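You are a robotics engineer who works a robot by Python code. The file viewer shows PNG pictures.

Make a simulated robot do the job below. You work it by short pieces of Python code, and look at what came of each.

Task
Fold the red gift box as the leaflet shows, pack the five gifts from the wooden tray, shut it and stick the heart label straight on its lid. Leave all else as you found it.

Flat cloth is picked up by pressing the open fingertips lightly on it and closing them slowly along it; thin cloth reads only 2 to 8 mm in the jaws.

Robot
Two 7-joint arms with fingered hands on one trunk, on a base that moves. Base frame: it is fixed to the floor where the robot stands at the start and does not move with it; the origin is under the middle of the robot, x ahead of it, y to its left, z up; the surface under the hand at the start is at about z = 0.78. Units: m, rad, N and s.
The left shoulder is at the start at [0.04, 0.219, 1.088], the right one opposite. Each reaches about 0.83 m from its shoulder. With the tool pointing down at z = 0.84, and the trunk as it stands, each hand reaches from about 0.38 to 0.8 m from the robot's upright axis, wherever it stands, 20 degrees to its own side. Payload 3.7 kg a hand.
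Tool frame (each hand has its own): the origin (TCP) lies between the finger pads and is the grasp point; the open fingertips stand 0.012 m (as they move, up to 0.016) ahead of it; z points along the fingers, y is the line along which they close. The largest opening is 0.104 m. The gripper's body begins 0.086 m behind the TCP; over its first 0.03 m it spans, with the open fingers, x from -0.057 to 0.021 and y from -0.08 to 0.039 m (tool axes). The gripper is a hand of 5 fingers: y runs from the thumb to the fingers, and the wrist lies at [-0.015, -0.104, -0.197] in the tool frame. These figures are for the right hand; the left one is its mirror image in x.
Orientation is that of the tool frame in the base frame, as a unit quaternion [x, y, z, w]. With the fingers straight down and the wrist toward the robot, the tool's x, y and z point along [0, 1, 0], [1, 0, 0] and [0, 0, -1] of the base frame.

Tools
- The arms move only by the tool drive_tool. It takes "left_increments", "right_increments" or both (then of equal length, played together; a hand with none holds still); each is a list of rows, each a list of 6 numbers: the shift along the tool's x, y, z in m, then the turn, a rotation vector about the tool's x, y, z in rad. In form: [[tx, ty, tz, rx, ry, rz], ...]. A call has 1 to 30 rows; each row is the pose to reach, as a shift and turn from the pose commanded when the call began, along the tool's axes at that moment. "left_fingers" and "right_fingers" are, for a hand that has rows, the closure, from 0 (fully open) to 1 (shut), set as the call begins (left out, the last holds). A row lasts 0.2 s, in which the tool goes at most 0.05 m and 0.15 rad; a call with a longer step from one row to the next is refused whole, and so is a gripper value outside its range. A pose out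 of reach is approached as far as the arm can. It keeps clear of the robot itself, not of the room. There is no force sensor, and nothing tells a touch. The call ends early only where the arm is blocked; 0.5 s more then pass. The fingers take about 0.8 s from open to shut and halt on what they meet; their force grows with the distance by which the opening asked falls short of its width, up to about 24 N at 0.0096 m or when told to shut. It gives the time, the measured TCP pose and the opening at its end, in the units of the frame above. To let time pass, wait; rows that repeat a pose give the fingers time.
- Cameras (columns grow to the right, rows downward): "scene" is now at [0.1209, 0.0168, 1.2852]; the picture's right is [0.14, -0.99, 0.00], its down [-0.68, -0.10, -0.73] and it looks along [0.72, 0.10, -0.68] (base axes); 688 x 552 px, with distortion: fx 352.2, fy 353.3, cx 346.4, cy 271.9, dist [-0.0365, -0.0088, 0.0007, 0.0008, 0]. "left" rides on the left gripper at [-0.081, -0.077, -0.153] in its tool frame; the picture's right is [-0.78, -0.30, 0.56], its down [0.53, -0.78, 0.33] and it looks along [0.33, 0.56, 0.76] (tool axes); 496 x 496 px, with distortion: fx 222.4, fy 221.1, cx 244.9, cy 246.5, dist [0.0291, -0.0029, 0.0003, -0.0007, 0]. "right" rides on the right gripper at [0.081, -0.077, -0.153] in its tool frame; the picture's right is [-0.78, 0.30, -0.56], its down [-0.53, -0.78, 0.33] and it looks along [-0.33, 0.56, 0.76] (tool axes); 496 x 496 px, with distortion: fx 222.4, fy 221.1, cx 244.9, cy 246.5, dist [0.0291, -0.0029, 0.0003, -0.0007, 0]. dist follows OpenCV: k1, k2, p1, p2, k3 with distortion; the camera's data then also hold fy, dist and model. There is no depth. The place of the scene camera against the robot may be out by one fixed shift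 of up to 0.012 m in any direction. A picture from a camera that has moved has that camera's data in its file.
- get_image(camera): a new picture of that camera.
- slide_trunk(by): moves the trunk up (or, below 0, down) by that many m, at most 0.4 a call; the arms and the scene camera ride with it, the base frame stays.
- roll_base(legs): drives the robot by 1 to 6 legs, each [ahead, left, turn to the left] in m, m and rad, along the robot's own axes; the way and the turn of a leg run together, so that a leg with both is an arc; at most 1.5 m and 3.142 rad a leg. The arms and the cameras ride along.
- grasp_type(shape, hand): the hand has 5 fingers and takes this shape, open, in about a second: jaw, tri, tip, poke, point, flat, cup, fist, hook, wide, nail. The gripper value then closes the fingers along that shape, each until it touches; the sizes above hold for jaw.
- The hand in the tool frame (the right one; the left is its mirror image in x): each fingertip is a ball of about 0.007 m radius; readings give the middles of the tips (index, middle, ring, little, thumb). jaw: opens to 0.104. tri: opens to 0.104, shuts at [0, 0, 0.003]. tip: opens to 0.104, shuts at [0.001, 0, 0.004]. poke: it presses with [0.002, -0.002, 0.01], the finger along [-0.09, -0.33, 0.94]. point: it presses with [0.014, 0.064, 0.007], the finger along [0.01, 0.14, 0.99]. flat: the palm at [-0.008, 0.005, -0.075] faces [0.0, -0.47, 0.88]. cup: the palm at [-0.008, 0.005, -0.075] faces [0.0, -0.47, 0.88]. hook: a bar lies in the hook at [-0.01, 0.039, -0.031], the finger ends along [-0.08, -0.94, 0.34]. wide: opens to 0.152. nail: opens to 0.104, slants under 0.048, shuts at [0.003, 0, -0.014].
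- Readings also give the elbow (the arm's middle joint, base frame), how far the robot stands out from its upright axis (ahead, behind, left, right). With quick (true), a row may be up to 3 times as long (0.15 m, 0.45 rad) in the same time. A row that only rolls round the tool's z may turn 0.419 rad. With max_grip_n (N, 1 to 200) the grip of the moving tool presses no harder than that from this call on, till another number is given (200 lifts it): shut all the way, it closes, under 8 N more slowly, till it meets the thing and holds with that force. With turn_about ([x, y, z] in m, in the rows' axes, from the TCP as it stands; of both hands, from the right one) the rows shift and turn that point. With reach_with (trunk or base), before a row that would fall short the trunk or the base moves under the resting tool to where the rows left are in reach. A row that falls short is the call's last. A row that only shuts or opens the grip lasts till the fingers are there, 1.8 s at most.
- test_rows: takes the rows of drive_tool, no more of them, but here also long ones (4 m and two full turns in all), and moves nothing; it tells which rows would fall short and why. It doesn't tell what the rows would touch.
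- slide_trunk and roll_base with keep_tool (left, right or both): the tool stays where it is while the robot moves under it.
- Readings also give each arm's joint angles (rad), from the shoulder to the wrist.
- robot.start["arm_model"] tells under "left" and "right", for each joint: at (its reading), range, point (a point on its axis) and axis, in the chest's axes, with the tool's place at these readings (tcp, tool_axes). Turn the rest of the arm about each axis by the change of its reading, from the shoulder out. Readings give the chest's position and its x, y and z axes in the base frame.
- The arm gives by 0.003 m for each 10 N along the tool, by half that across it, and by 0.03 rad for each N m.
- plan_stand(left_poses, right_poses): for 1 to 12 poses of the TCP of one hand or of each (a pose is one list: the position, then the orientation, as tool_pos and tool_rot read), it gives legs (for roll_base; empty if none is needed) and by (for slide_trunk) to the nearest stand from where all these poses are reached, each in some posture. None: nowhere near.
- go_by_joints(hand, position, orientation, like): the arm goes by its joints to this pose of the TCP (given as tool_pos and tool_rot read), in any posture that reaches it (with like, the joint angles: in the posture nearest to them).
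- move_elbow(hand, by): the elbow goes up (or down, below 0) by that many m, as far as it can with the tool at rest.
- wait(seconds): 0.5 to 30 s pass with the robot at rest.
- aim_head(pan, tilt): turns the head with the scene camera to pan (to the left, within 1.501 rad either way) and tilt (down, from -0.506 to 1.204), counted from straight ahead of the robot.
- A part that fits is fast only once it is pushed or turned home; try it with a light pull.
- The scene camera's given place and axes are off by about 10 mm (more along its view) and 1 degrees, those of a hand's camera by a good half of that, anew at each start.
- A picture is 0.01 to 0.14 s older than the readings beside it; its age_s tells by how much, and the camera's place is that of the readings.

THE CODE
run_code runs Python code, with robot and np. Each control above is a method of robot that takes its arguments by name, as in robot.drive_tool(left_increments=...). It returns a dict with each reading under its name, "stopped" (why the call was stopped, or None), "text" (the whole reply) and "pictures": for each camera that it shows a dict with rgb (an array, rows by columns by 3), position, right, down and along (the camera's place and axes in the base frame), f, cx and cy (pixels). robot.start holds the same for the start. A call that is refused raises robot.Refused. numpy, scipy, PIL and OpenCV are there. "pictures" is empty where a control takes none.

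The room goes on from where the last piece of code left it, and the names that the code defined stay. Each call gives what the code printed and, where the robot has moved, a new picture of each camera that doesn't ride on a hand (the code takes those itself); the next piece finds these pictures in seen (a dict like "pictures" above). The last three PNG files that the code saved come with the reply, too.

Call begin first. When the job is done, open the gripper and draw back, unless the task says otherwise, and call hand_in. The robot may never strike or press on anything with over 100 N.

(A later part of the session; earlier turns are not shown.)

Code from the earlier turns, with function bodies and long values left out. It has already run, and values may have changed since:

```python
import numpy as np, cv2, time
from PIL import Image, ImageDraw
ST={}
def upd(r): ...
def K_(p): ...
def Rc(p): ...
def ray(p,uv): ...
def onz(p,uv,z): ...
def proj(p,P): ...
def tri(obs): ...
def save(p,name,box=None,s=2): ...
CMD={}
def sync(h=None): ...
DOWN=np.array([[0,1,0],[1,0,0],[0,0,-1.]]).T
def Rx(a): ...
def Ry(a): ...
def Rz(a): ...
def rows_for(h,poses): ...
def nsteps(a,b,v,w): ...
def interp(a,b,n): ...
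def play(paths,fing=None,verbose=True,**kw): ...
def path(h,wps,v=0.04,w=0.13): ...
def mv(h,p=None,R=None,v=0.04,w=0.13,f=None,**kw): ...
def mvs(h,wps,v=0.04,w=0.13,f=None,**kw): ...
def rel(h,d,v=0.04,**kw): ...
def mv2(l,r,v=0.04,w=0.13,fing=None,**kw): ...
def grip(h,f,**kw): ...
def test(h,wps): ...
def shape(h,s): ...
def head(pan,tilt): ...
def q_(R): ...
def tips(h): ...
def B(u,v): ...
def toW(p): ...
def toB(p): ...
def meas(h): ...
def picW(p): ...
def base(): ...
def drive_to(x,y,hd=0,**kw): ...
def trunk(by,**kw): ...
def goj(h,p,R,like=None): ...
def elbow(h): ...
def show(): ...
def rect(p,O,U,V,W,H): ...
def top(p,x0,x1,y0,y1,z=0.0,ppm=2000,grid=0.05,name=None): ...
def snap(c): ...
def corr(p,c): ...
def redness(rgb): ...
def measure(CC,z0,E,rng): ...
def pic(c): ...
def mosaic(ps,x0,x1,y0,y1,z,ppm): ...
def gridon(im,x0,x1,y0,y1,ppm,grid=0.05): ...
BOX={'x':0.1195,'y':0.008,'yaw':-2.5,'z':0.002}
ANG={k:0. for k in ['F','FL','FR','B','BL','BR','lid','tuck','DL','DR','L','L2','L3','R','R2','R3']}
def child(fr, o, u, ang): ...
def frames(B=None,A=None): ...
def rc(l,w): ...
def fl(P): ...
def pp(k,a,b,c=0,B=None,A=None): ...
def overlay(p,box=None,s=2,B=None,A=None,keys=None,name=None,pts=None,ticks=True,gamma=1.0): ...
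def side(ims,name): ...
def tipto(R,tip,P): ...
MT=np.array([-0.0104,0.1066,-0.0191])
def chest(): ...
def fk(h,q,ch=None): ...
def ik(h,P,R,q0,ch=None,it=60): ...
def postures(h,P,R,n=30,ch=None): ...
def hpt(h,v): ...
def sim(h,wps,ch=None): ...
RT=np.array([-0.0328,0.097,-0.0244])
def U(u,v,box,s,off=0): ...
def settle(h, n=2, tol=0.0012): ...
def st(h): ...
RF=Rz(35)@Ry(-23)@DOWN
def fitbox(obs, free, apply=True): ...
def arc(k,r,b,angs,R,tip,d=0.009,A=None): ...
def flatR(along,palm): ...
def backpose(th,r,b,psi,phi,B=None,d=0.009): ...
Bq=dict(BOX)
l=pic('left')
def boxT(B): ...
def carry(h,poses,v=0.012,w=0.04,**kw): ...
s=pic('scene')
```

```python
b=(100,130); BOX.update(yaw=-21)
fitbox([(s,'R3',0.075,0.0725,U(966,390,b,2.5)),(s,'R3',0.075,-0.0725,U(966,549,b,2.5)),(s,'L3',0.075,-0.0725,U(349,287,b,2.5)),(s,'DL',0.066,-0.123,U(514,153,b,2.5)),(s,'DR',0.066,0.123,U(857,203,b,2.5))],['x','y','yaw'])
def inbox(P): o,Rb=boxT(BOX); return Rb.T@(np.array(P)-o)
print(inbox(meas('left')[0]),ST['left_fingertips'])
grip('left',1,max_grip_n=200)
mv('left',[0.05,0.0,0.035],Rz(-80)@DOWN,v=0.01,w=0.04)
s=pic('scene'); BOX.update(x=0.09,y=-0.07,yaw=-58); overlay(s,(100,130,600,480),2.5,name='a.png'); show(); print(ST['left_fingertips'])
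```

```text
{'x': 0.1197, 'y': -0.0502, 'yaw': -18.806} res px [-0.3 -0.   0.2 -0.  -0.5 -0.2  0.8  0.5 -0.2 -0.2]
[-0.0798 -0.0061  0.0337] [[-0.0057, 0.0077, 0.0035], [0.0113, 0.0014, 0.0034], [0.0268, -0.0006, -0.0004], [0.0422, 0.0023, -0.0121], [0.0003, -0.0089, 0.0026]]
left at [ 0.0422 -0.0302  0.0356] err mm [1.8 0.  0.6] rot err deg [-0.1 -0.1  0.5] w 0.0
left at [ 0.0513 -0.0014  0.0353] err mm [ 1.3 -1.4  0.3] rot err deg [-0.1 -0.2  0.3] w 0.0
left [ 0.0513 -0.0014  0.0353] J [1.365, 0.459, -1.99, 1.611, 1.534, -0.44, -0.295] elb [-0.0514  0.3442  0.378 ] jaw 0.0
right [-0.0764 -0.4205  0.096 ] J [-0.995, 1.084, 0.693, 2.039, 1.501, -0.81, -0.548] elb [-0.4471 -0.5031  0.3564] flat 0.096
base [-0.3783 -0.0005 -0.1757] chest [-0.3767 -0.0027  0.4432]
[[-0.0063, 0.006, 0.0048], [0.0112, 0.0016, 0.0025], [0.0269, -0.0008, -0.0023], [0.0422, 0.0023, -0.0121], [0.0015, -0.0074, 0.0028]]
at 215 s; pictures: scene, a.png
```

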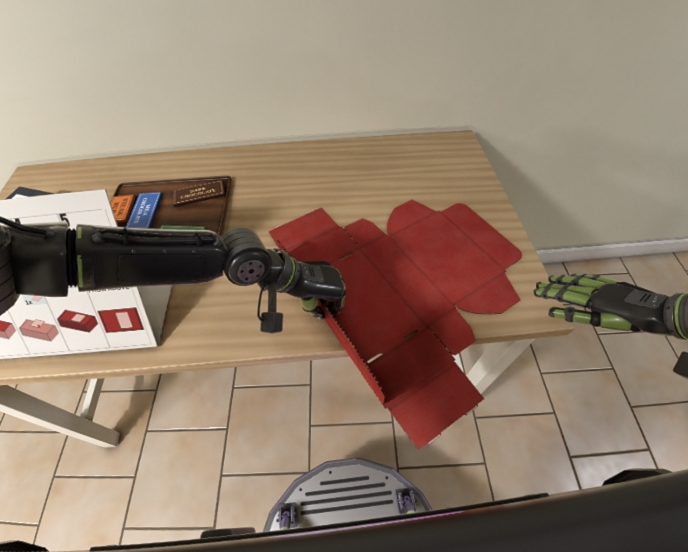

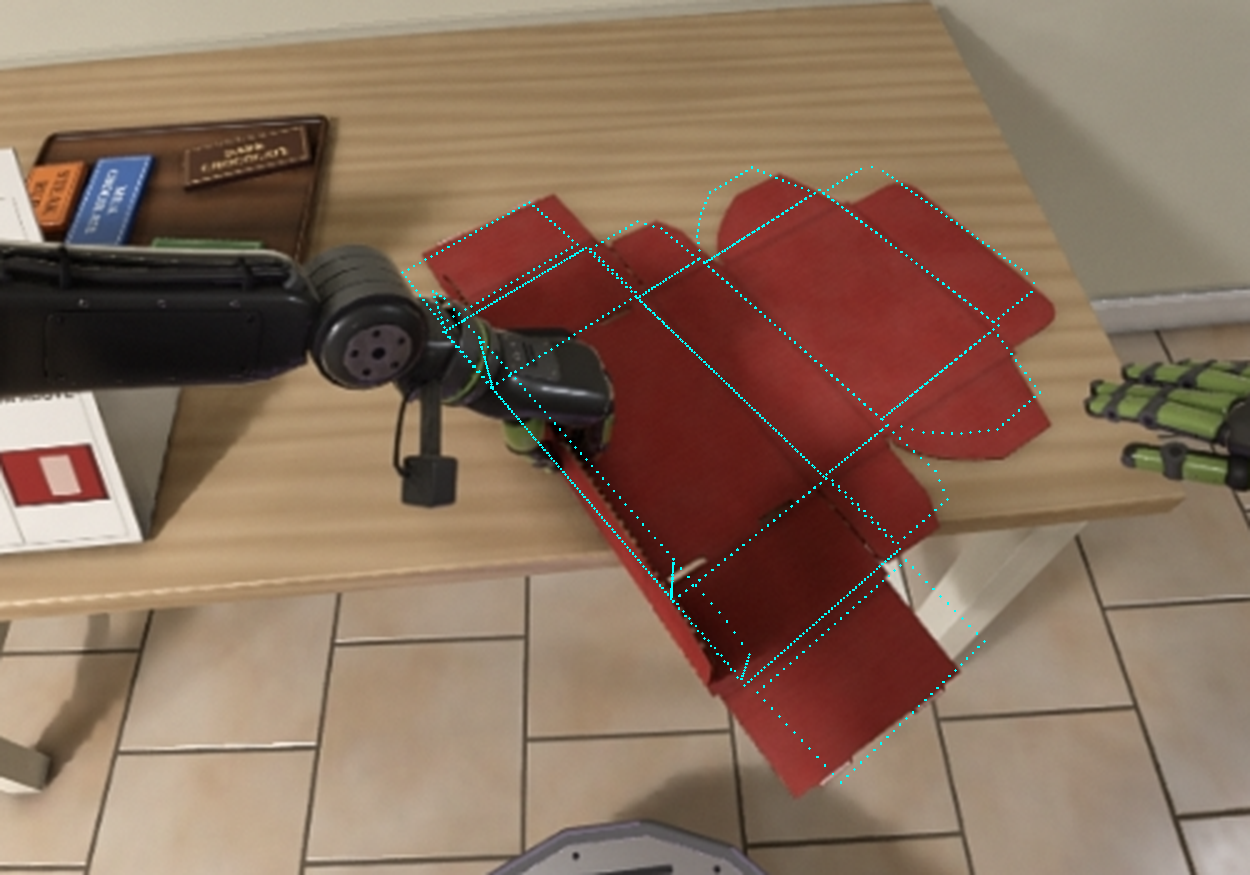

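```python
trunk(-0.08,keep_tool='both')
drive_to(-0.46,-0.0,0,keep_tool='left'); show()
mv('left',[0.055,0.02,0.035],Rz(-104)@DOWN,v=0.01,w=0.04)
head(-0.15,0.85)
s=pic('scene'); BOX.update(x=0.058,y=-0.06,yaw=-88); overlay(s,(100,150,600,520),2.5,name='a.png'); show()
```

```text
chest [-0.3778 -0.001   0.3656] None
base [-0.4601  0.0007  0.1681] None
left [0.0516 0.0004 0.0348] J [1.419, 0.417, -1.773, 1.379, 1.85, -0.712, -0.62] elb [-0.1242  0.3302  0.3174] jaw 0.0
right [-0.1557 -0.4209  0.096 ] J [-1.005, 1.059, 0.97, 2.136, 1.573, -1.051, -0.466] elb [-0.5278 -0.5062  0.2825] flat 0.096
base [-0.4601  0.0007  0.1681] chest [-0.4563 -0.0017  0.3652]
left at [0.0554 0.0207 0.0363] err mm [0.4 0.7 1.3] rot err deg [-0.  -0.1  0.4] w 0.0
left [0.0555 0.0206 0.0362] J [1.335, 0.349, -1.606, 1.122, 2.04, -1.082, -1.239] elb [-0.1241  0.311   0.2961] jaw 0.0
right [-0.1554 -0.4209  0.096 ] J [-1.005, 1.059, 0.97, 2.136, 1.573, -1.051, -0.464] elb [-0.5278 -0.5062  0.2825] flat 0.096
base [-0.46    0.0007  0.1681] chest [-0.4558 -0.0017  0.3652]
at 223 s; pictures: scene, a.png
```

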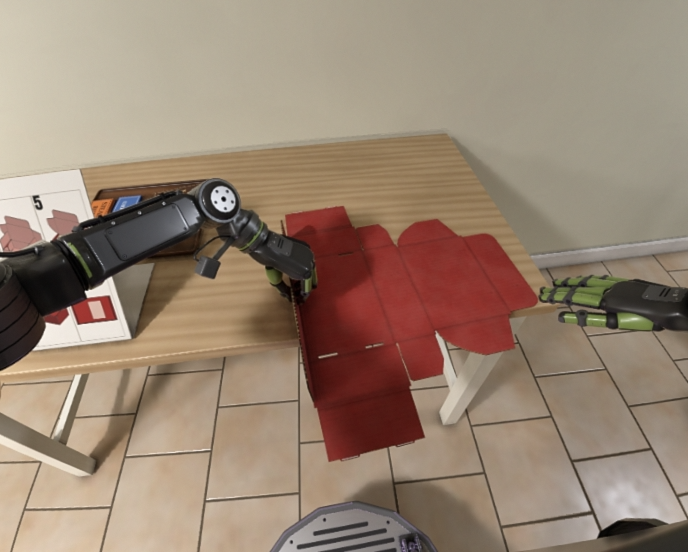

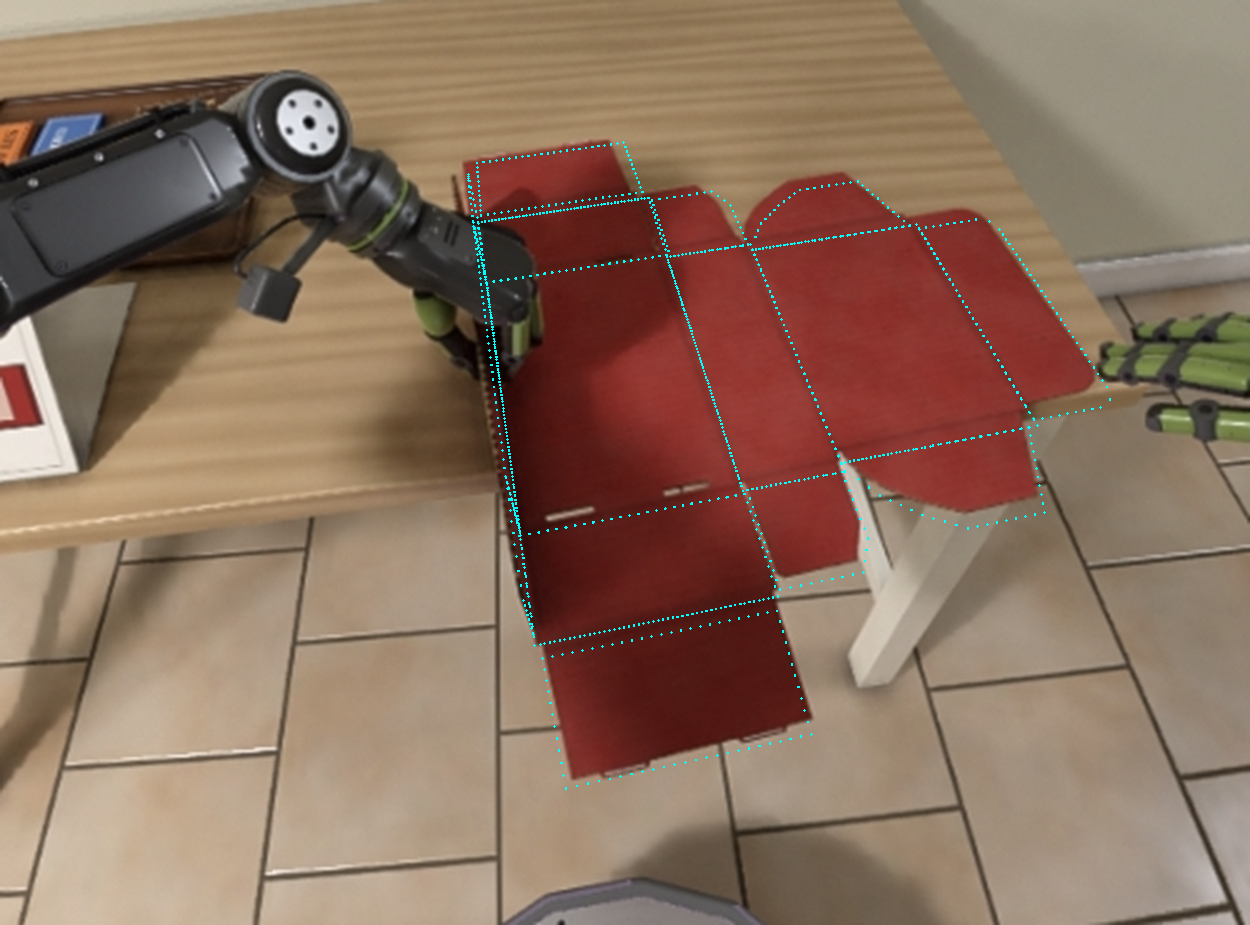

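```python
b=(100,150)
fitbox([(s,'L3',0.075,0.0725,U(464,162,b,2.5)),(s,'L3',0.075,-0.0725,U(609,140,b,2.5)),(s,'DL',0.066,-0.123,U(846,174,b,2.5)),(s,'DR',0.066,0.123,U(1037,496,b,2.5)),(s,'R3',0.075,0.0725,U(812,718,b,2.5)),(s,'R3',0.075,-0.0725,U(572,779,b,2.5)),(s,'BR',0.074,0.003,U(779,577,b,2.5))],['x','y','yaw','R'])
grip('left',0.6); mv('left',[0.055,0.02,0.11],v=0.02)
mv('left',[0.035,-0.068,0.11],Rz(-78)@DOWN,f=0.35); settle('left')
mv('left',[0.035,-0.068,0.02],v=0.02); mv('left',[0.035,-0.068,0.007],v=0.008); st('left')
P,R=backpose(0,0.105,-0.085,0,12); print(P,P+R@MT)
P0=P+[-0.0,0,-0.04]
for m,q,e in postures('right',P0,R,30): print(round(m,2),np.round(q,2),np.round(e,2))
```

```text
{'x': 0.0637, 'y': -0.056, 'yaw': -86.4313, 'R': 0.1885} res px [ 0.5  0.1  0.7 -0.2 -0.8 -0.1 -0.3 -0.3  0.5  0.3 -0.1  0.  -0.4  0.2]
left at [0.0547 0.0208 0.0348] err mm [-0.3  0.8 -0.2] rot err deg [0.  0.  0.1] w 0.0422
left at [0.0539 0.0198 0.1109] err mm [-1.1 -0.2  0.9] rot err deg [0.  0.  0.1] w 0.0425
left at [ 0.0354 -0.0681  0.111 ] err mm [ 0.4 -0.1  1. ] rot err deg [0.  0.1 0.2] w 0.0653
left at [ 0.0352 -0.0667  0.0217] err mm [0.2 1.3 1.7] rot err deg [0.  0.1 0. ] w 0.0653
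left at [ 0.0355 -0.0688  0.014 ] err mm [ 0.5 -0.8  7. ] rot err deg [-0.2 -0.1 -0.1] w 0.0649
  left err [ 0.5 -0.8  7. ] [-0.2 -0.1 -0.1] tips z [10.6 11.6 14.1 26.5 10.9]
[-0.0967 -0.2603  0.0564] [-0.0097 -0.2445 -0.007 ]
0.24 [ 0.37  0.7  -1.72  1.33  1.5   1.77  2.51] [-0.33 -0.41  0.13]
0.22 [-0.24  0.47 -0.58  1.33  0.72  1.23  2.78] [-0.47 -0.36  0.08]
0.2 [-0.3  -0.2   0.41  1.33 -0.53  1.16 -2.72] [-0.49 -0.17  0.06]
0.19 [-0.26  0.44 -0.53  1.33  0.66  1.21  2.81] [-0.47 -0.35  0.08]
0.18 [-0.29 -0.22  0.44  1.33 -0.57  1.17 -2.7 ] [-0.49 -0.16  0.06]
0.15 [-0.28 -0.25  0.48  1.33 -0.61  1.19 -2.67] [-0.48 -0.15  0.06]
0.15 [-0.32  0.31 -0.32  1.33 -2.71 -1.13 -0.19] [-0.49 -0.31  0.07]
0.13 [-0.26 -0.27  0.53  1.33 -0.66  1.21 -2.64] [-0.48 -0.15  0.07]
0.13 [ 0.5   0.68 -1.94  1.33 -1.51 -1.88 -0.63] [-0.3  -0.41  0.14]
0.11 [-0.25 -0.29  0.56  1.33 -0.7   1.22 -2.62] [-0.48 -0.14  0.07]
0.1 [-0.25 -0.3   0.57  1.33  2.44 -1.22  0.52] [-0.47 -0.14  0.07]
0.1 [-0.24 -0.3   0.58  1.33 -0.72  1.23 -2.61] [-0.47 -0.14  0.07]
0.08 [-0.23 -0.32  0.6   1.33 -0.74  1.24 -2.6 ] [-0.47 -0.13  0.07]
0.08 [-0.23 -0.32  0.61  1.33 -0.75  1.24 -2.6 ] [-0.47 -0.13  0.07]
0.08 [ 0.55  0.66 -2.03  1.33 -1.46 -1.93 -0.62] [-0.29 -0.4   0.14]
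0.06 [-0.22 -0.34  0.65  1.33 -0.79  1.26 -2.58] [-0.47 -0.13  0.07]
0.06 [ 0.57  0.65 -2.08  1.33 -1.43 -1.95 -0.62] [-0.28 -0.4   0.14]
0.05 [-0.34  0.26 -0.24  1.33 -2.81 -1.11 -0.13] [-0.5  -0.3   0.07]
0.05 [-0.35 -0.01  0.12  1.33 -0.16  1.08 -2.95] [-0.51 -0.22  0.06]
at 230 s; pictures: scene
```

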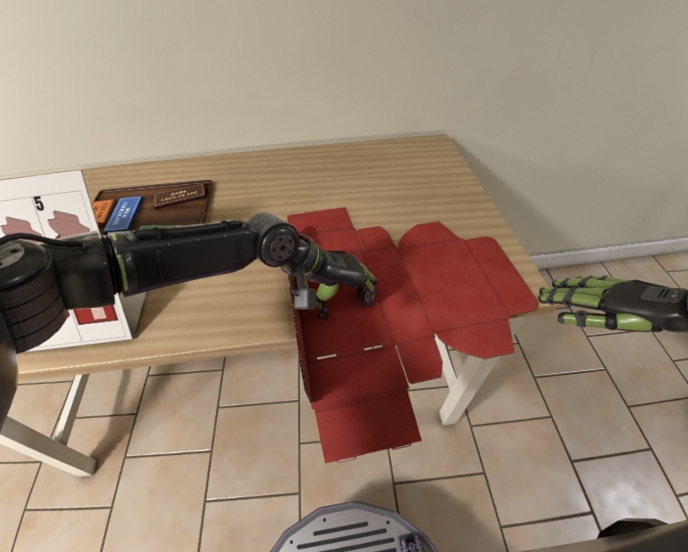

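```python
mv('right',[-0.22,-0.58,0.12],Rz(0)@DOWN)
Pq=np.array([-0.2,-0.55,0.06]); Rq=Rz(-15)@R
q,e=ik('right',Pq,Rq,[0.5,0.8,-1.6,1.6,1.5,1.6,2.2]); print(q,e)
q0=np.array(ST['right_joint angles'])
for a in np.linspace(0,1,6):
    p,Rr,pts,_=fk('right',q0+(q-q0)*a); print(np.round(p+Rr@MT,2),np.round(pts[3],2))
goj('right',Pq,Rq,like=q); show()
```

```text
right at [-0.2215 -0.5797  0.1203] err mm [-1.5  0.3  0.3] rot err deg [-0.1 -0.3 -0.2] w 0.096
[-0.1795  1.1499 -1.1527  1.3014  1.5706  1.8393  2.952 ] 0.012932880177828768
[-0.12 -0.59  0.14] [-0.57 -0.46  0.21]
[-0.  -0.6  0.1] [-0.53 -0.47  0.2 ]
[ 0.03 -0.6   0.03] [-0.5  -0.48  0.2 ]
[ 0.01 -0.58 -0.03] [-0.47 -0.49  0.2 ]
[-0.04 -0.57 -0.05] [-0.45 -0.5   0.21]
[-0.11 -0.55  0.  ] [-0.44 -0.5   0.22]
Traceback (most recent call last):
  File "code34", line 8, in <module>
    goj('right',Pq,Rq,like=q); show()
    ~~~^^^^^^^^^^^^^^^^^^^^^^
Refused: it found no way there; nothing moved
at 231 s; pictures: scene
```

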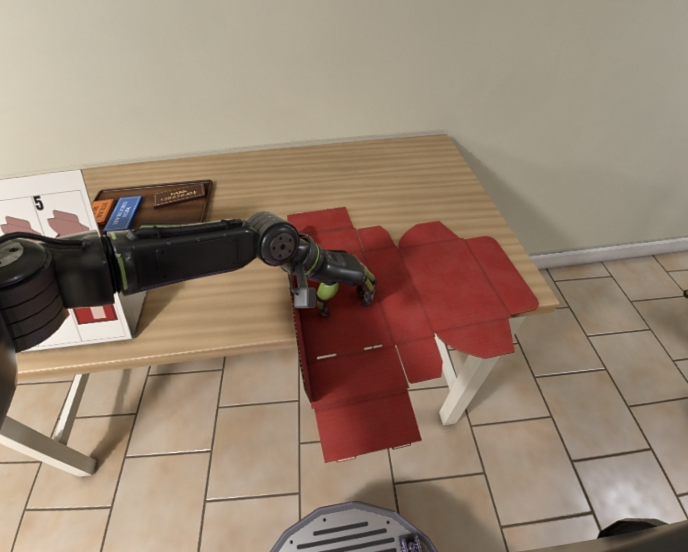

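```python
def fp(tip,yaw,pitch,roll):
    # flat hand: fingers along yaw/pitch(up +); roll 0 palm down, 90 thumb up (right hand), 180 palm up
    Rr=Rz(yaw)@Ry(-pitch)@Rx(roll)@flatR([1,0,0],[0,0,-1]); return tipto(Rr,MT,tip),Rr
wps=[fp([0.05,-0.45,0.13],10,-10,0),fp([0.07,-0.42,0.13],10,-5,60),fp([0.05,-0.42,0.11],5,0,120),fp([-0.07,-0.45,0.08],0,0,130),fp([-0.07,-0.44,-0.035],0,0,150),fp([-0.06,-0.25,-0.035],3,8,175),fp([-0.025,-0.245,-0.012],3,8,175)]
sim('right',wps); print(test('right',wps))
```

```text
err 0.000 q [-0.38  0.66  0.58  1.9   1.28 -0.78 -0.55] elb [-0.49 -0.43  0.13] wr [-0.215 -0.501  0.19 ] cam [-0.187 -0.399  0.163]
err 0.000 q [-0.25  0.49  0.54  1.86  1.58 -0.86  0.09] elb [-0.47 -0.38  0.1 ] wr [-0.198 -0.48   0.156] cam [-0.155 -0.408  0.226]
err 0.000 q [-0.26  0.25  0.59  1.84  1.94 -0.79  0.62] elb [-0.48 -0.31  0.07] wr [-0.224 -0.452  0.1  ] cam [-0.173 -0.48   0.192]
err 0.000 q [-0.51  0.06  0.82  1.91  2.17 -0.94  0.57] elb [-0.56 -0.26  0.08] wr [-0.346 -0.456  0.069] cam [-0.297 -0.504  0.154]
err 0.000 q [-0.39  0.01  0.78  1.5   2.32 -1.11  0.51] elb [-0.52 -0.24  0.07] wr [-0.346 -0.442 -0.048] cam [-0.297 -0.516  0.016]
err 0.000 q [-0.42 -0.35  0.56  1.56  2.39 -1.17  0.54] elb [-0.53 -0.12  0.08] wr [-0.331 -0.261 -0.086] cam [-0.282 -0.352 -0.053]
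err 0.000 q [-0.38 -0.35  0.51  1.63  2.35 -1.05  0.57] elb [-0.52 -0.12  0.08] wr [-0.296 -0.256 -0.063] cam [-0.247 -0.347 -0.03 ]
every row is in reach
right fingertips at the last pose, as now bent (base frame): [[0.549, -0.513, 0.77], [0.551, -0.487, 0.772], [0.534, -0.471, 0.766], [0.503, -0.46, 0.764], [0.518, -0.556, 0.773]]
at 231 s; pictures: scene
```

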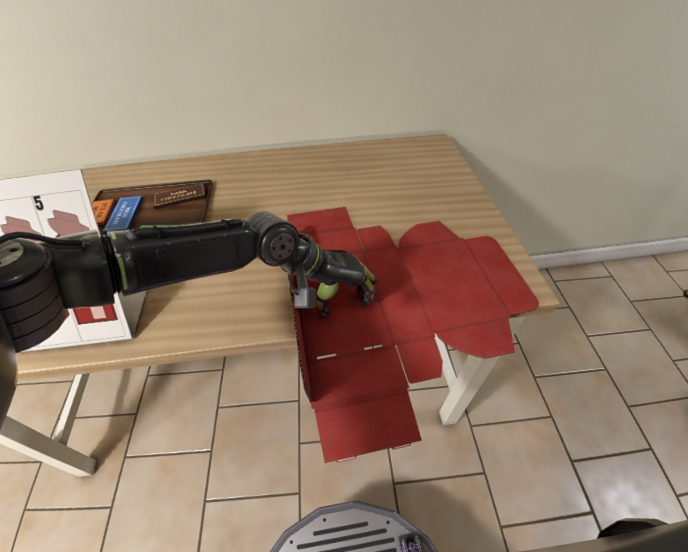

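```python
mvs('right',wps[:4]); show()
mvs('right',[fp([-0.07,-0.44,-0.04],0,0,150),fp([-0.07,-0.40,-0.04],0,5,175),fp([-0.06,-0.25,-0.04],3,10,178)]); settle('right')
mvs('right',[fp([-0.025,-0.24,-0.02],3,10,178)],v=0.015)
show(); print(tips('right'))
s=pic('scene'); r=pic('right'); side([overlay(s,(230,170,600,520),2.2,pts=tips('right')),overlay(r,None,1.55,pts=tips('right'))],'a.png')
```

```text
right at [-0.1417 -0.3942  0.1381] err mm [ 1.   1.  -1.5] rot err deg [-0.1  0.1  0.2] w 0.096
left [ 0.0363 -0.0689  0.0149] J [1.408, 0.237, -1.845, 1.318, 1.752, -0.613, -0.417] elb [-0.1103  0.2742  0.312 ] jaw 0.0671
right [-0.1417 -0.3942  0.1381] J [-0.557, 0.112, 0.771, 1.906, 2.253, -0.888, 0.517] elb [-0.5693 -0.2684  0.0906] flat 0.096
base [-0.46    0.0007  0.1681] chest [-0.4577 -0.001   0.3655]
right at [-0.1461 -0.2617  0.0266] err mm [-1.   0.4 -0.1] rot err deg [-0.2  0.1  0.1] w 0.096
right at [-0.1107 -0.2498  0.0475] err mm [-0.6  2.3  0.8] rot err deg [-0.2  0.1  0.1] w 0.096
left [ 0.0363 -0.0687  0.0149] J [1.408, 0.237, -1.845, 1.316, 1.752, -0.613, -0.415] elb [-0.1103  0.2742  0.312 ] jaw 0.0673
right [-0.1107 -0.2498  0.0475] J [-0.456, -0.082, 0.192, 1.548, 2.848, -0.962, 0.26] elb [-0.5402 -0.1984  0.0716] flat 0.096
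base [-0.46    0.0007  0.1681] chest [-0.458  -0.0014  0.3664]
[[-0.0369 -0.2615 -0.0185]
 [-0.0271 -0.2371 -0.0152]
 [-0.036  -0.2164 -0.0207]
 [-0.0634 -0.1945 -0.0222]
 [-0.08   -0.2912 -0.0201]]
at 242 s; pictures: scene, a.png
```

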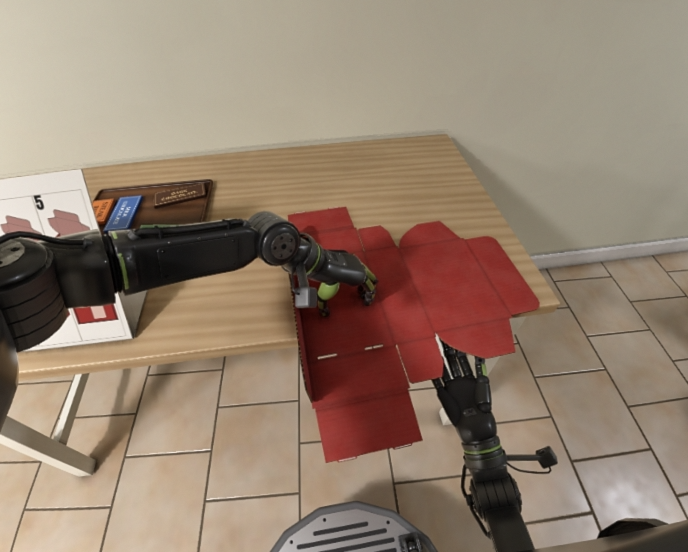

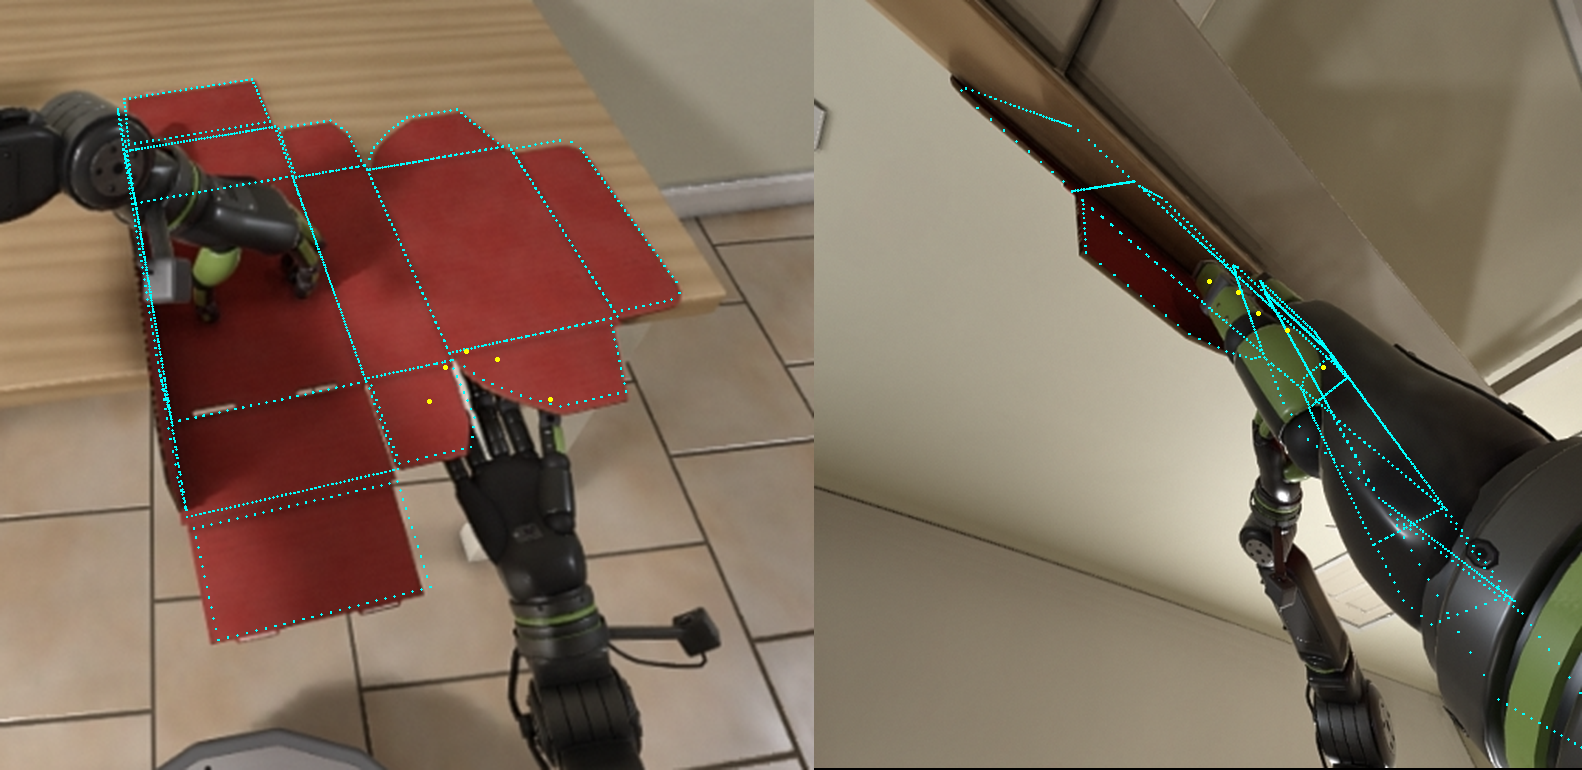

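```python
w=[backpose(0,0.102,-0.098,0,10),backpose(8,0.102,-0.098,0,10),backpose(16,0.102,-0.09,0,10),backpose(26,0.10,-0.065,0,11)]
print(test('right',w+[backpose(a,0.10,-0.055,0,12) for a in (40,55,70)]))
mvs('right',w,v=0.008,w=0.05); st('left'); s0=pic('scene')
ok=tips('left')[:,2].min()<0.014
if ok:
    mvs('right',[backpose(a,0.10,-0.055,0,12) for a in (35,45,55,65,72)],v=0.008,w=0.05); st('left')
s=pic('scene'); side([overlay(s0,(230,120,600,480),2.2,A={'B':26}),overlay(s,(230,120,600,480),2.2,A={'B':72})],'a.png'); show()
```

```text
every row is in reach
right fingertips at the last pose, as now bent (base frame): [[0.561, -0.425, 0.894], [0.566, -0.409, 0.874], [0.557, -0.41, 0.851], [0.531, -0.414, 0.83], [0.525, -0.454, 0.919]]
right at [-0.0762 -0.2192  0.0987] err mm [ 2.  -0.8 -2. ] rot err deg [ 0.   0.7 -0.2] w 0.096
  left err [ 2.7 -0.3  5.9] [-0.2 -0.2  0. ] tips z [ 8.9  9.  13.1 27.   9.5]
right at [-0.076  -0.1266  0.1226] err mm [-1.  -1.  -1.2] rot err deg [ 0.1 -0.2 -0.3] w 0.096
  left err [ 2.6 -0.1  5.6] [-0.4 -0.1  0. ] tips z [ 8.7  9.8 12.8 26.7  9.4]
left [ 0.0376 -0.0681  0.0126] J [1.408, 0.241, -1.843, 1.318, 1.752, -0.609, -0.419] elb [-0.1102  0.277   0.3085] jaw 0.0663
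right [-0.076  -0.1266  0.1226] J [-0.468, 0.243, -0.028, 2.073, 2.121, -0.391, -0.037] elb [-0.5415 -0.295   0.0811] flat 0.096
base [-0.46    0.0007  0.1681] chest [-0.4573 -0.0007  0.3666]
at 250 s; pictures: scene, a.png
```

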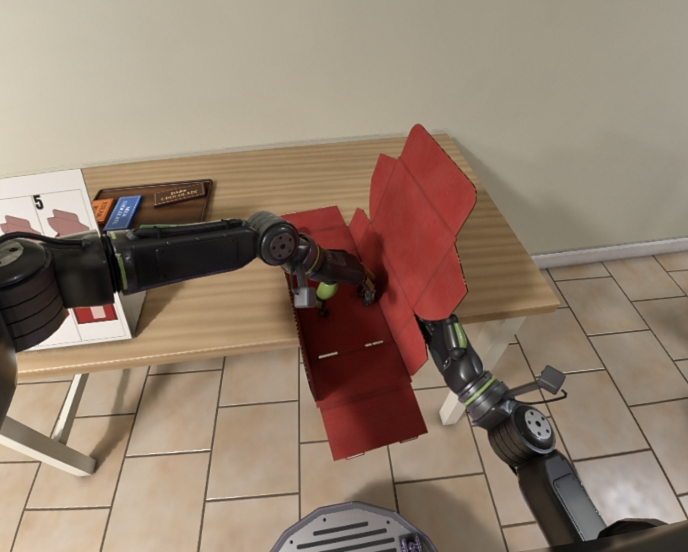

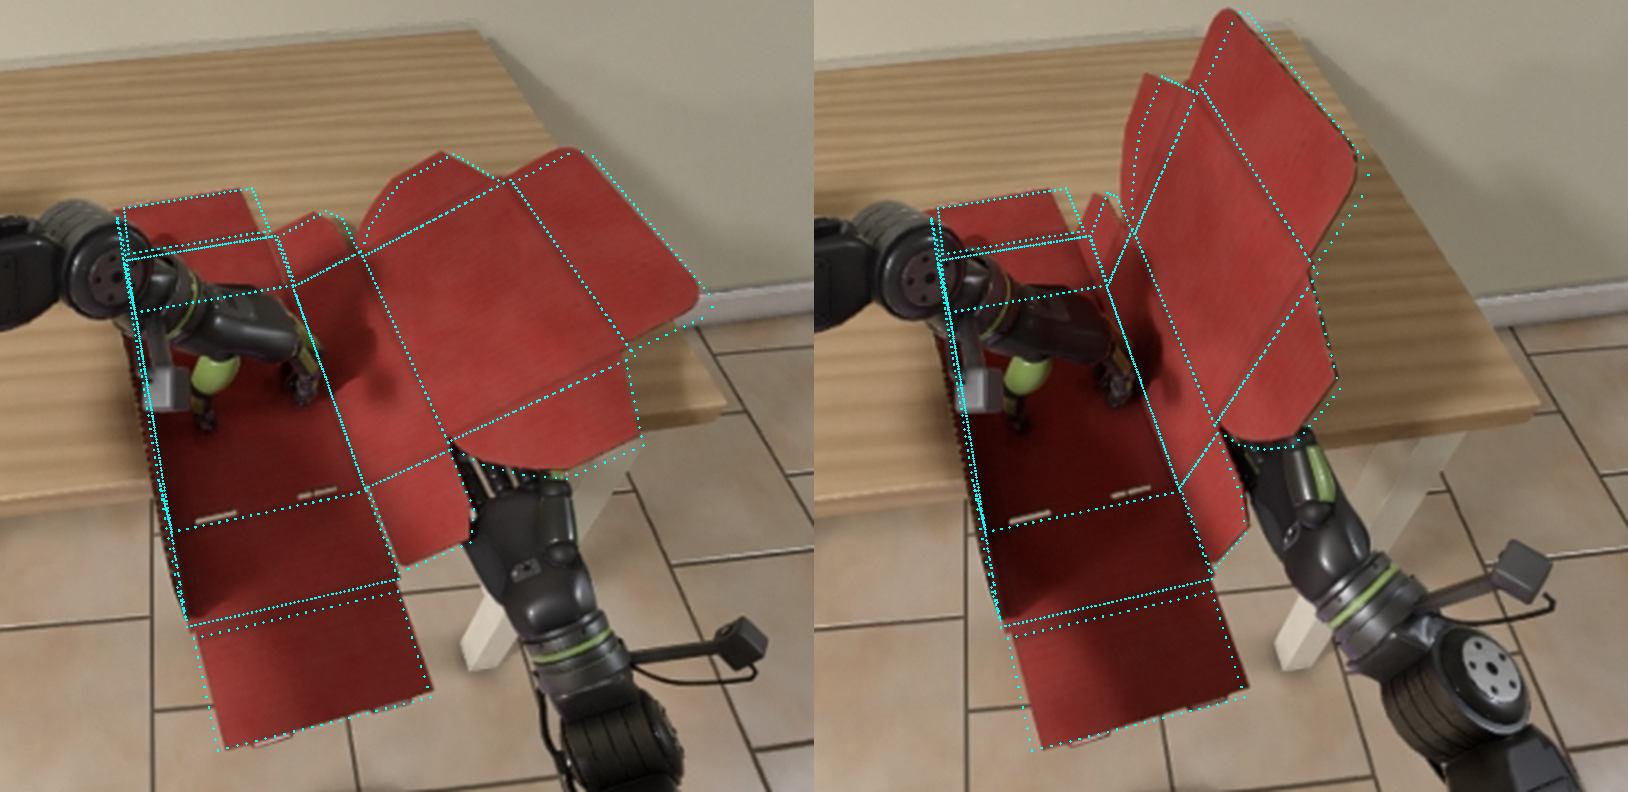

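```python
mvs('right',[backpose(a,0.10,-0.055,0,12) for a in (60,48,36,30)],v=0.012,w=0.07)
s=pic('scene'); l=pic('left')
rel('left',[0,0,0.012],verbose=False); mv('left',[0.03,-0.06,0.10],v=0.025)
def bp(x,y,z): o,Rb=boxT(BOX); P=o+Rb@np.array([x,y,0]); P[2]=z; return P
BOX['yaw']=-85.2
RL=Rz(BOX['yaw'])@Ry(-2)@DOWN
mv('left',bp(-0.078,-0.043,0.10),RL,f=0.45); settle('left')
s2=pic('scene'); l2=pic('left')
side([overlay(s2,(230,120,600,480),2.2,A={'B':42}),overlay(l2,None,1.6,A={'B':42})],'a.png'); show()
```

```text
right at [-0.0698 -0.2131  0.1038] err mm [-0.1 -1.5 -0.5] rot err deg [ 0.1 -0.1 -0.1] w 0.0
left at [ 0.0306 -0.061   0.0996] err mm [ 0.6 -1.  -0.4] rot err deg [-0.1  0.1  0. ] w 0.0663
left at [0.0132 0.0166 0.099 ] err mm [-1.2 -1.5 -1. ] rot err deg [-0.1  0.1  0. ] w 0.0566
left [0.0145 0.0177 0.1007] J [1.517, 0.557, -1.724, 1.602, 1.902, -0.794, -0.62] elb [-0.1376  0.3708  0.3494] jaw 0.0565
right [-0.069  -0.2127  0.1054] J [-0.401, 0.035, 0.154, 1.737, 2.618, -0.78, 0.084] elb [-0.5239 -0.2317  0.0678] flat 0.0
base [-0.46    0.0007  0.1681] chest [-0.4561  0.0009  0.3665]
at 257 s; pictures: scene, a.png
```

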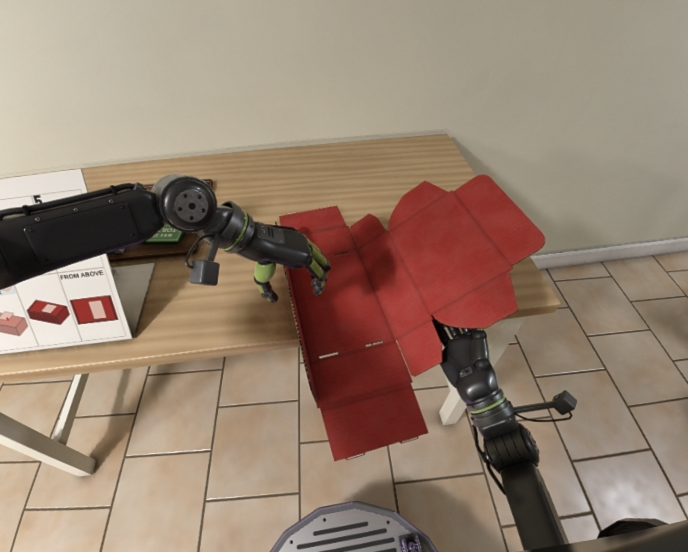

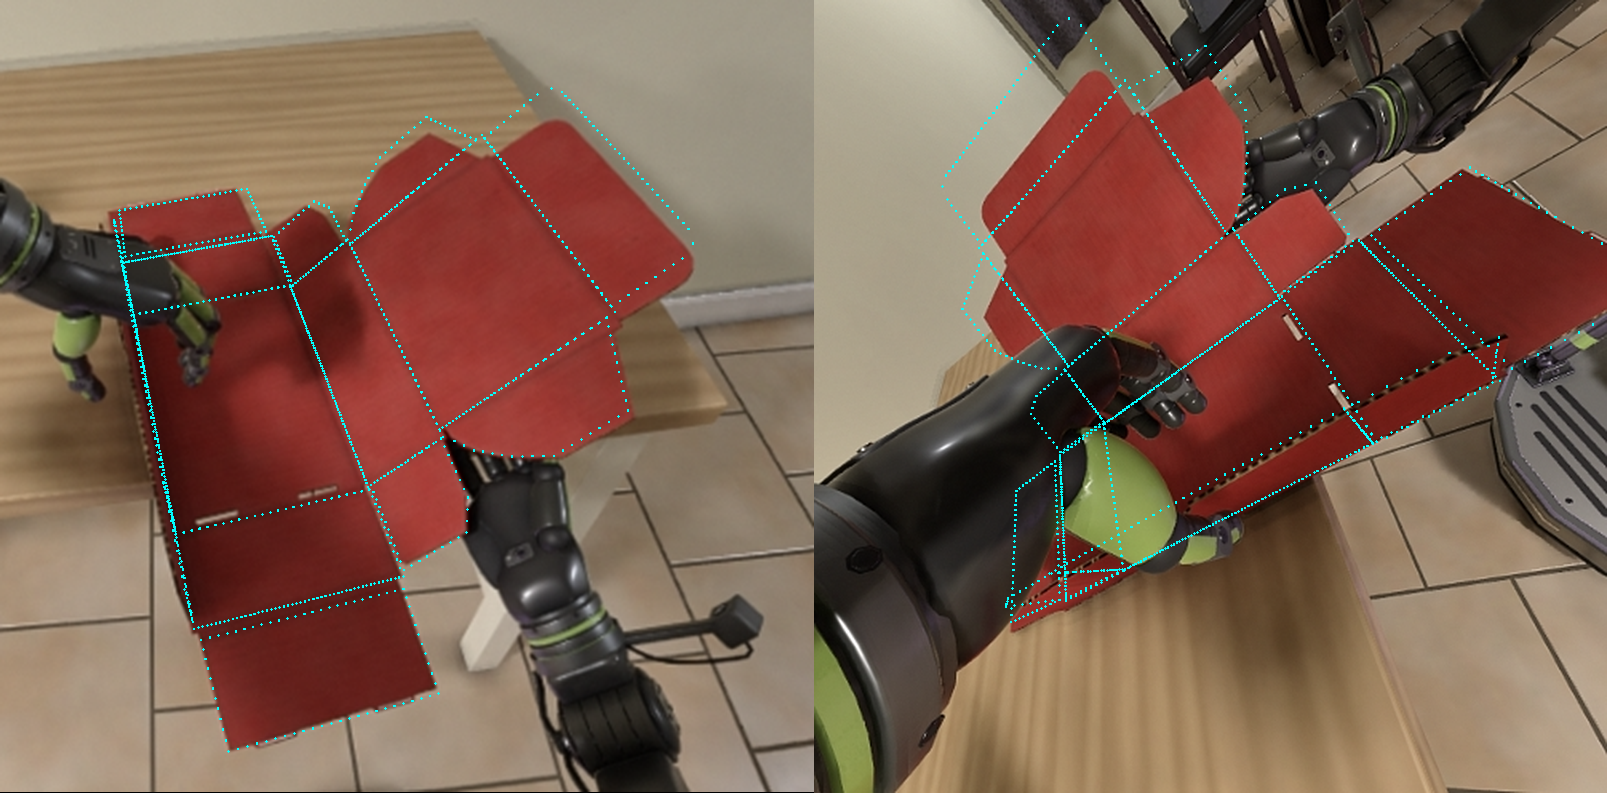

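```python
b=(230,120); ANG['B']=38
fitbox([(s2,'L3',0.075,0.0725,U(108,212,b,2.2)),(s2,'L3',0.075,-0.0725,U(241,189,b,2.2)),(s2,'R3',0.075,0.0725,U(437,687,b,2.2)),(s2,'R3',0.075,-0.0725,U(229,750,b,2.2)),(s2,'DL',0.066,-0.123,U(429,134,b,2.2)),(s2,'DR',0.066,0.123,U(633,417,b,2.2)),(s2,'BR',0.074,0.06,U(467,534,b,2.2)),(l2,'R3',0.075,0.0725,U(1462,170,(0,0),1.6,814)),(l2,'DR',0.066,0.123,U(1213,78,(0,0),1.6,814)),(l2,'BR',0.074,0.06,U(1313,189,(0,0),1.6,814))],['x','y','yaw','B','lid'])
ANG['lid']=0
RL=Rz(BOX['yaw'])@Ry(-2)@DOWN
mv('left',bp(-0.078,-0.043,0.022),RL,v=0.015); mv('left',bp(-0.078,-0.043,0.008),RL,v=0.008); st('left')
ims=[]
for seq in [(40,55,70,80),(90,100,108)]:
    mvs('right',[backpose(a,0.095,-0.04,0,12) for a in seq],v=0.008,w=0.05); st('left')
    s=pic('scene'); ims.append(overlay(s,(200,100,550,480),2.0,A={'B':seq[-1]}))
    if tips('left')[:3,2].min()>0.014: break
r=pic('right'); ims.append(overlay(r,None,1.5,A={'B':seq[-1]})); side(ims[-3:],'a.png'); show()
```

```text
{'x': 0.0651, 'y': -0.0514, 'yaw': -84.1486, 'B': 35.1131, 'lid': -3.2431} res px [ 1.2 -0.1 -1.2 -0.2  0.4  0.8  0.2  0.2  0.8 -0.2  0.2  0.8  0.2 -1.7  2.   0.3 -1.9  0.2 -0.7  0.5]
left at [0.0144 0.0233 0.0246] err mm [0.1 1.5 2.6] rot err deg [-0.  -0.1  0.2] w 0.0562
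left at [0.0146 0.0229 0.0132] err mm [0.3 1.1 5.2] rot err deg [-0.3 -0.3  0.1] w 0.0563
  left err [0.3 1.1 5.2] [-0.3 -0.3  0.1] tips z [10.4 10.4 15.  27.2  9.3]
right at [-0.0572 -0.1084  0.1147] err mm [ 0.5 -0.9 -0.5] rot err deg [ 0.  -0.1 -0.2] w 0.0
  left err [1.6 0.7 5.4] [-0.5 -0.4  0.2] tips z [10.5 11.1 15.4 27.6  9.1]
right at [-0.0627 -0.0596  0.085 ] err mm [ 0.  -0.9 -0.4] rot err deg [ 0.1  0.3 -0.4] w 0.0961
  left err [ 2.9 -0.9  4.8] [-0.5 -0.4  0.1] tips z [10.4 10.4 14.8 27.   8.5]
left [0.0173 0.0208 0.0128] J [1.363, 0.527, -1.787, 1.511, 1.857, -0.649, -0.723] elb [-0.1411  0.3619  0.3048] jaw 0.0565
right [-0.0627 -0.0596  0.085 ] J [0.098, 0.874, -0.927, 2.187, 2.29, 0.497, -0.374] elb [-0.383  -0.4495  0.1517] flat 0.0961
base [-0.46    0.0007  0.1681] chest [-0.4574 -0.0008  0.3656]
at 266 s; pictures: scene
```

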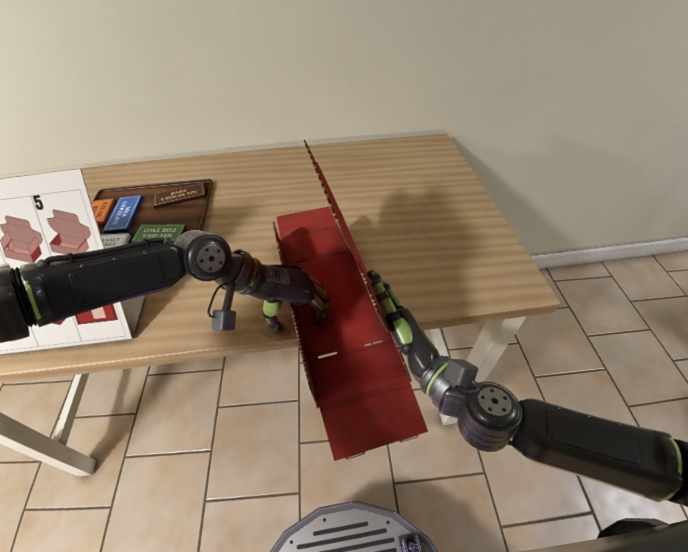

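```python
def side(ims,name):
    W=sum(i.width for i in ims); H=max(i.height for i in ims); o=Image.new('RGB',(W,H)); x=0
    for i in ims: o.paste(i,(x,0)); x+=i.width
    if W>1990: o=o.resize((1990,int(H*1990/W)),Image.LANCZOS); print('scaled',1990/W)
    o.save(name)
print(test('right',[backpose(a,0.092,-0.04,0,12) for a in (115,122,128)]))
mvs('right',[backpose(a,0.092,-0.04,0,12) for a in (115,122,127)],v=0.008,w=0.05); st('left')
s1=pic('scene'); r1=pic('right')
mvs('right',[backpose(a,0.095,-0.04,0,12) for a in (110,95,80,65)],v=0.012,w=0.07); st('left')
s2=pic('scene'); r2=pic('right')
side([overlay(s1,(200,100,480,480),2.0,A={'B':127}),overlay(r1,(0,0,400,496),1.5,A={'B':127}),overlay(s2,(200,100,520,480),2.0,A={'B':88})],'a.png'); show()
```

```text
every row is in reach
right fingertips at the last pose, as now bent (base frame): [[0.53, -0.312, 0.878], [0.548, -0.32, 0.861], [0.544, -0.336, 0.842], [0.528, -0.36, 0.826], [0.483, -0.317, 0.902]]
right at [-0.063  -0.0377  0.051 ] err mm [ 1.8  0.3 -0. ] rot err deg [-0.  -0.3  0. ] w 0.0961
  left err [ 3.1 -0.6  4.8] [-0.2 -0.3  0.2] tips z [10.2 10.4 14.5 26.8  8.3]
right at [-0.0548 -0.1386  0.1203] err mm [-0.2 -0.8 -0.2] rot err deg [-0.2 -0.2  0.2] w 0.0
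  left err [ 2.9 -0.4  4.4] [-0.6 -0.4  0.2] tips z [ 9.2 10.3 14.4 26.7  7.8]
left [0.0173 0.0214 0.0124] J [1.363, 0.525, -1.789, 1.51, 1.855, -0.649, -0.721] elb [-0.1428  0.3599  0.3037] jaw 0.0569
right [-0.0548 -0.1386  0.1203] J [-0.382, 0.197, 0.019, 1.955, 2.166, -0.522, 0.033] elb [-0.5148 -0.2847  0.0713] flat 0.0
base [-0.46    0.0007  0.1681] chest [-0.4577 -0.0002  0.3656]
at 273 s; pictures: scene, a.png
```

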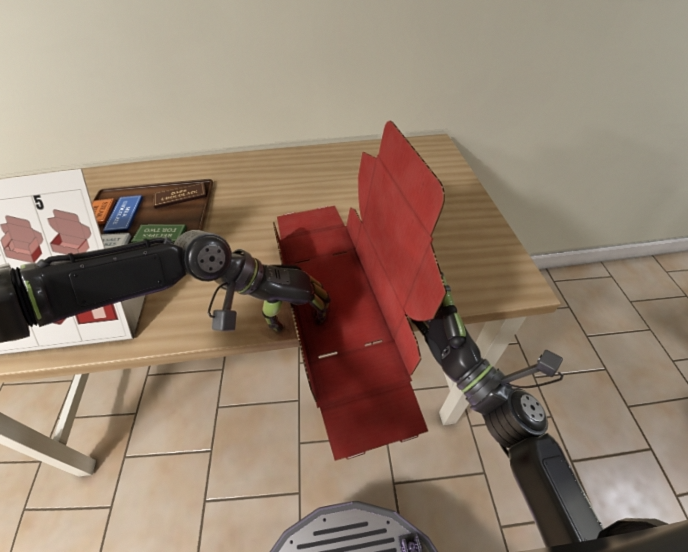

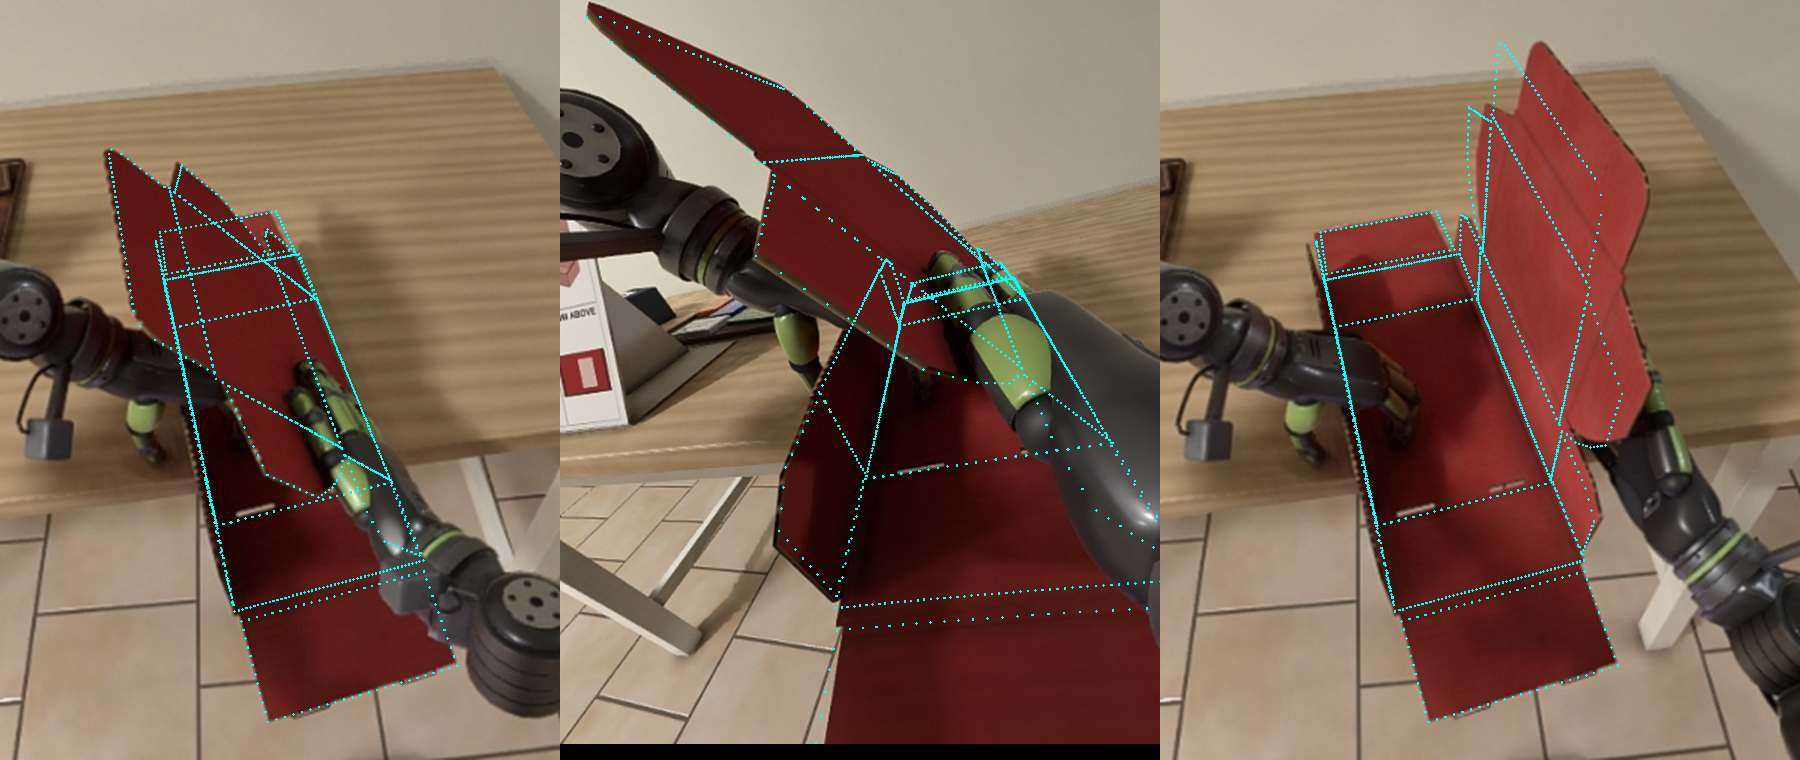

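```python
b=(200,100); ANG['B']=83
fitbox([(s2,'DL',0.066,-0.123,U(1487,105,b,2,1160)),(s2,'DR',0.066,0.123,U(1650,382,b,2,1160)),(s2,'BR',0.074,0.06,U(1601,519,b,2,1160)),(s2,'tuck',(0.07,-0.08),(0.07,0.08),U(1595,103,b,2,1160))],['B','lid'])
rel('left',[0,0,0.008],verbose=False); mv('left',bp(-0.088,-0.043,0.016),verbose=False); mv('left',bp(-0.088,-0.043,0.008),v=0.008); st('left')
mvs('right',[backpose(a,0.082,-0.04,0,12) for a in (80,95,110,120,127,133)],v=0.008,w=0.05); st('left')
s1=pic('scene'); r1=pic('right')
mvs('right',[backpose(a,0.09,-0.04,0,12) for a in (120,105,90,75)],v=0.012,w=0.07); st('left')
s2=pic('scene'); r2=pic('right'); l2=pic('left'); ANG['lid']=0
side([overlay(r1,(0,0,400,496),1.5,A={'B':133}),overlay(s2,(230,100,500,480),2.0,A={'B':88}),overlay(l2,None,1.5,A={'B':88})],'a.png')
```

```text
{'B': 83.7155, 'lid': -2.8294} res px [ 1.6  0.5  1.   3.4 -0.8  0.6  1.4]
left at [0.0142 0.0326 0.0137] err mm [0.9 0.9 5.7] rot err deg [-0.3 -0.2  0.3] w 0.0568
  left err [0.9 0.9 5.7] [-0.3 -0.2  0.3] tips z [10.3 11.7 15.4 27.6  8.9]
right at [-0.0642 -0.0404  0.031 ] err mm [ 0.4 -0.1 -1.5] rot err deg [-0.1  0.  -0.2] w 0.0961
  left err [2.4 0.9 5.4] [-0.4 -0.3  0.3] tips z [11.2 11.  15.2 27.5  8.5]
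right at [-0.0554 -0.1159  0.1132] err mm [1.4 0.2 0.1] rot err deg [0.1 0.  0.1] w 0.0001
  left err [2.6 0.7 5.4] [-0.4 -0.3  0.3] tips z [11.2 11.  15.2 27.5  8.6]
at 285 s; pictures: scene, a.png
```

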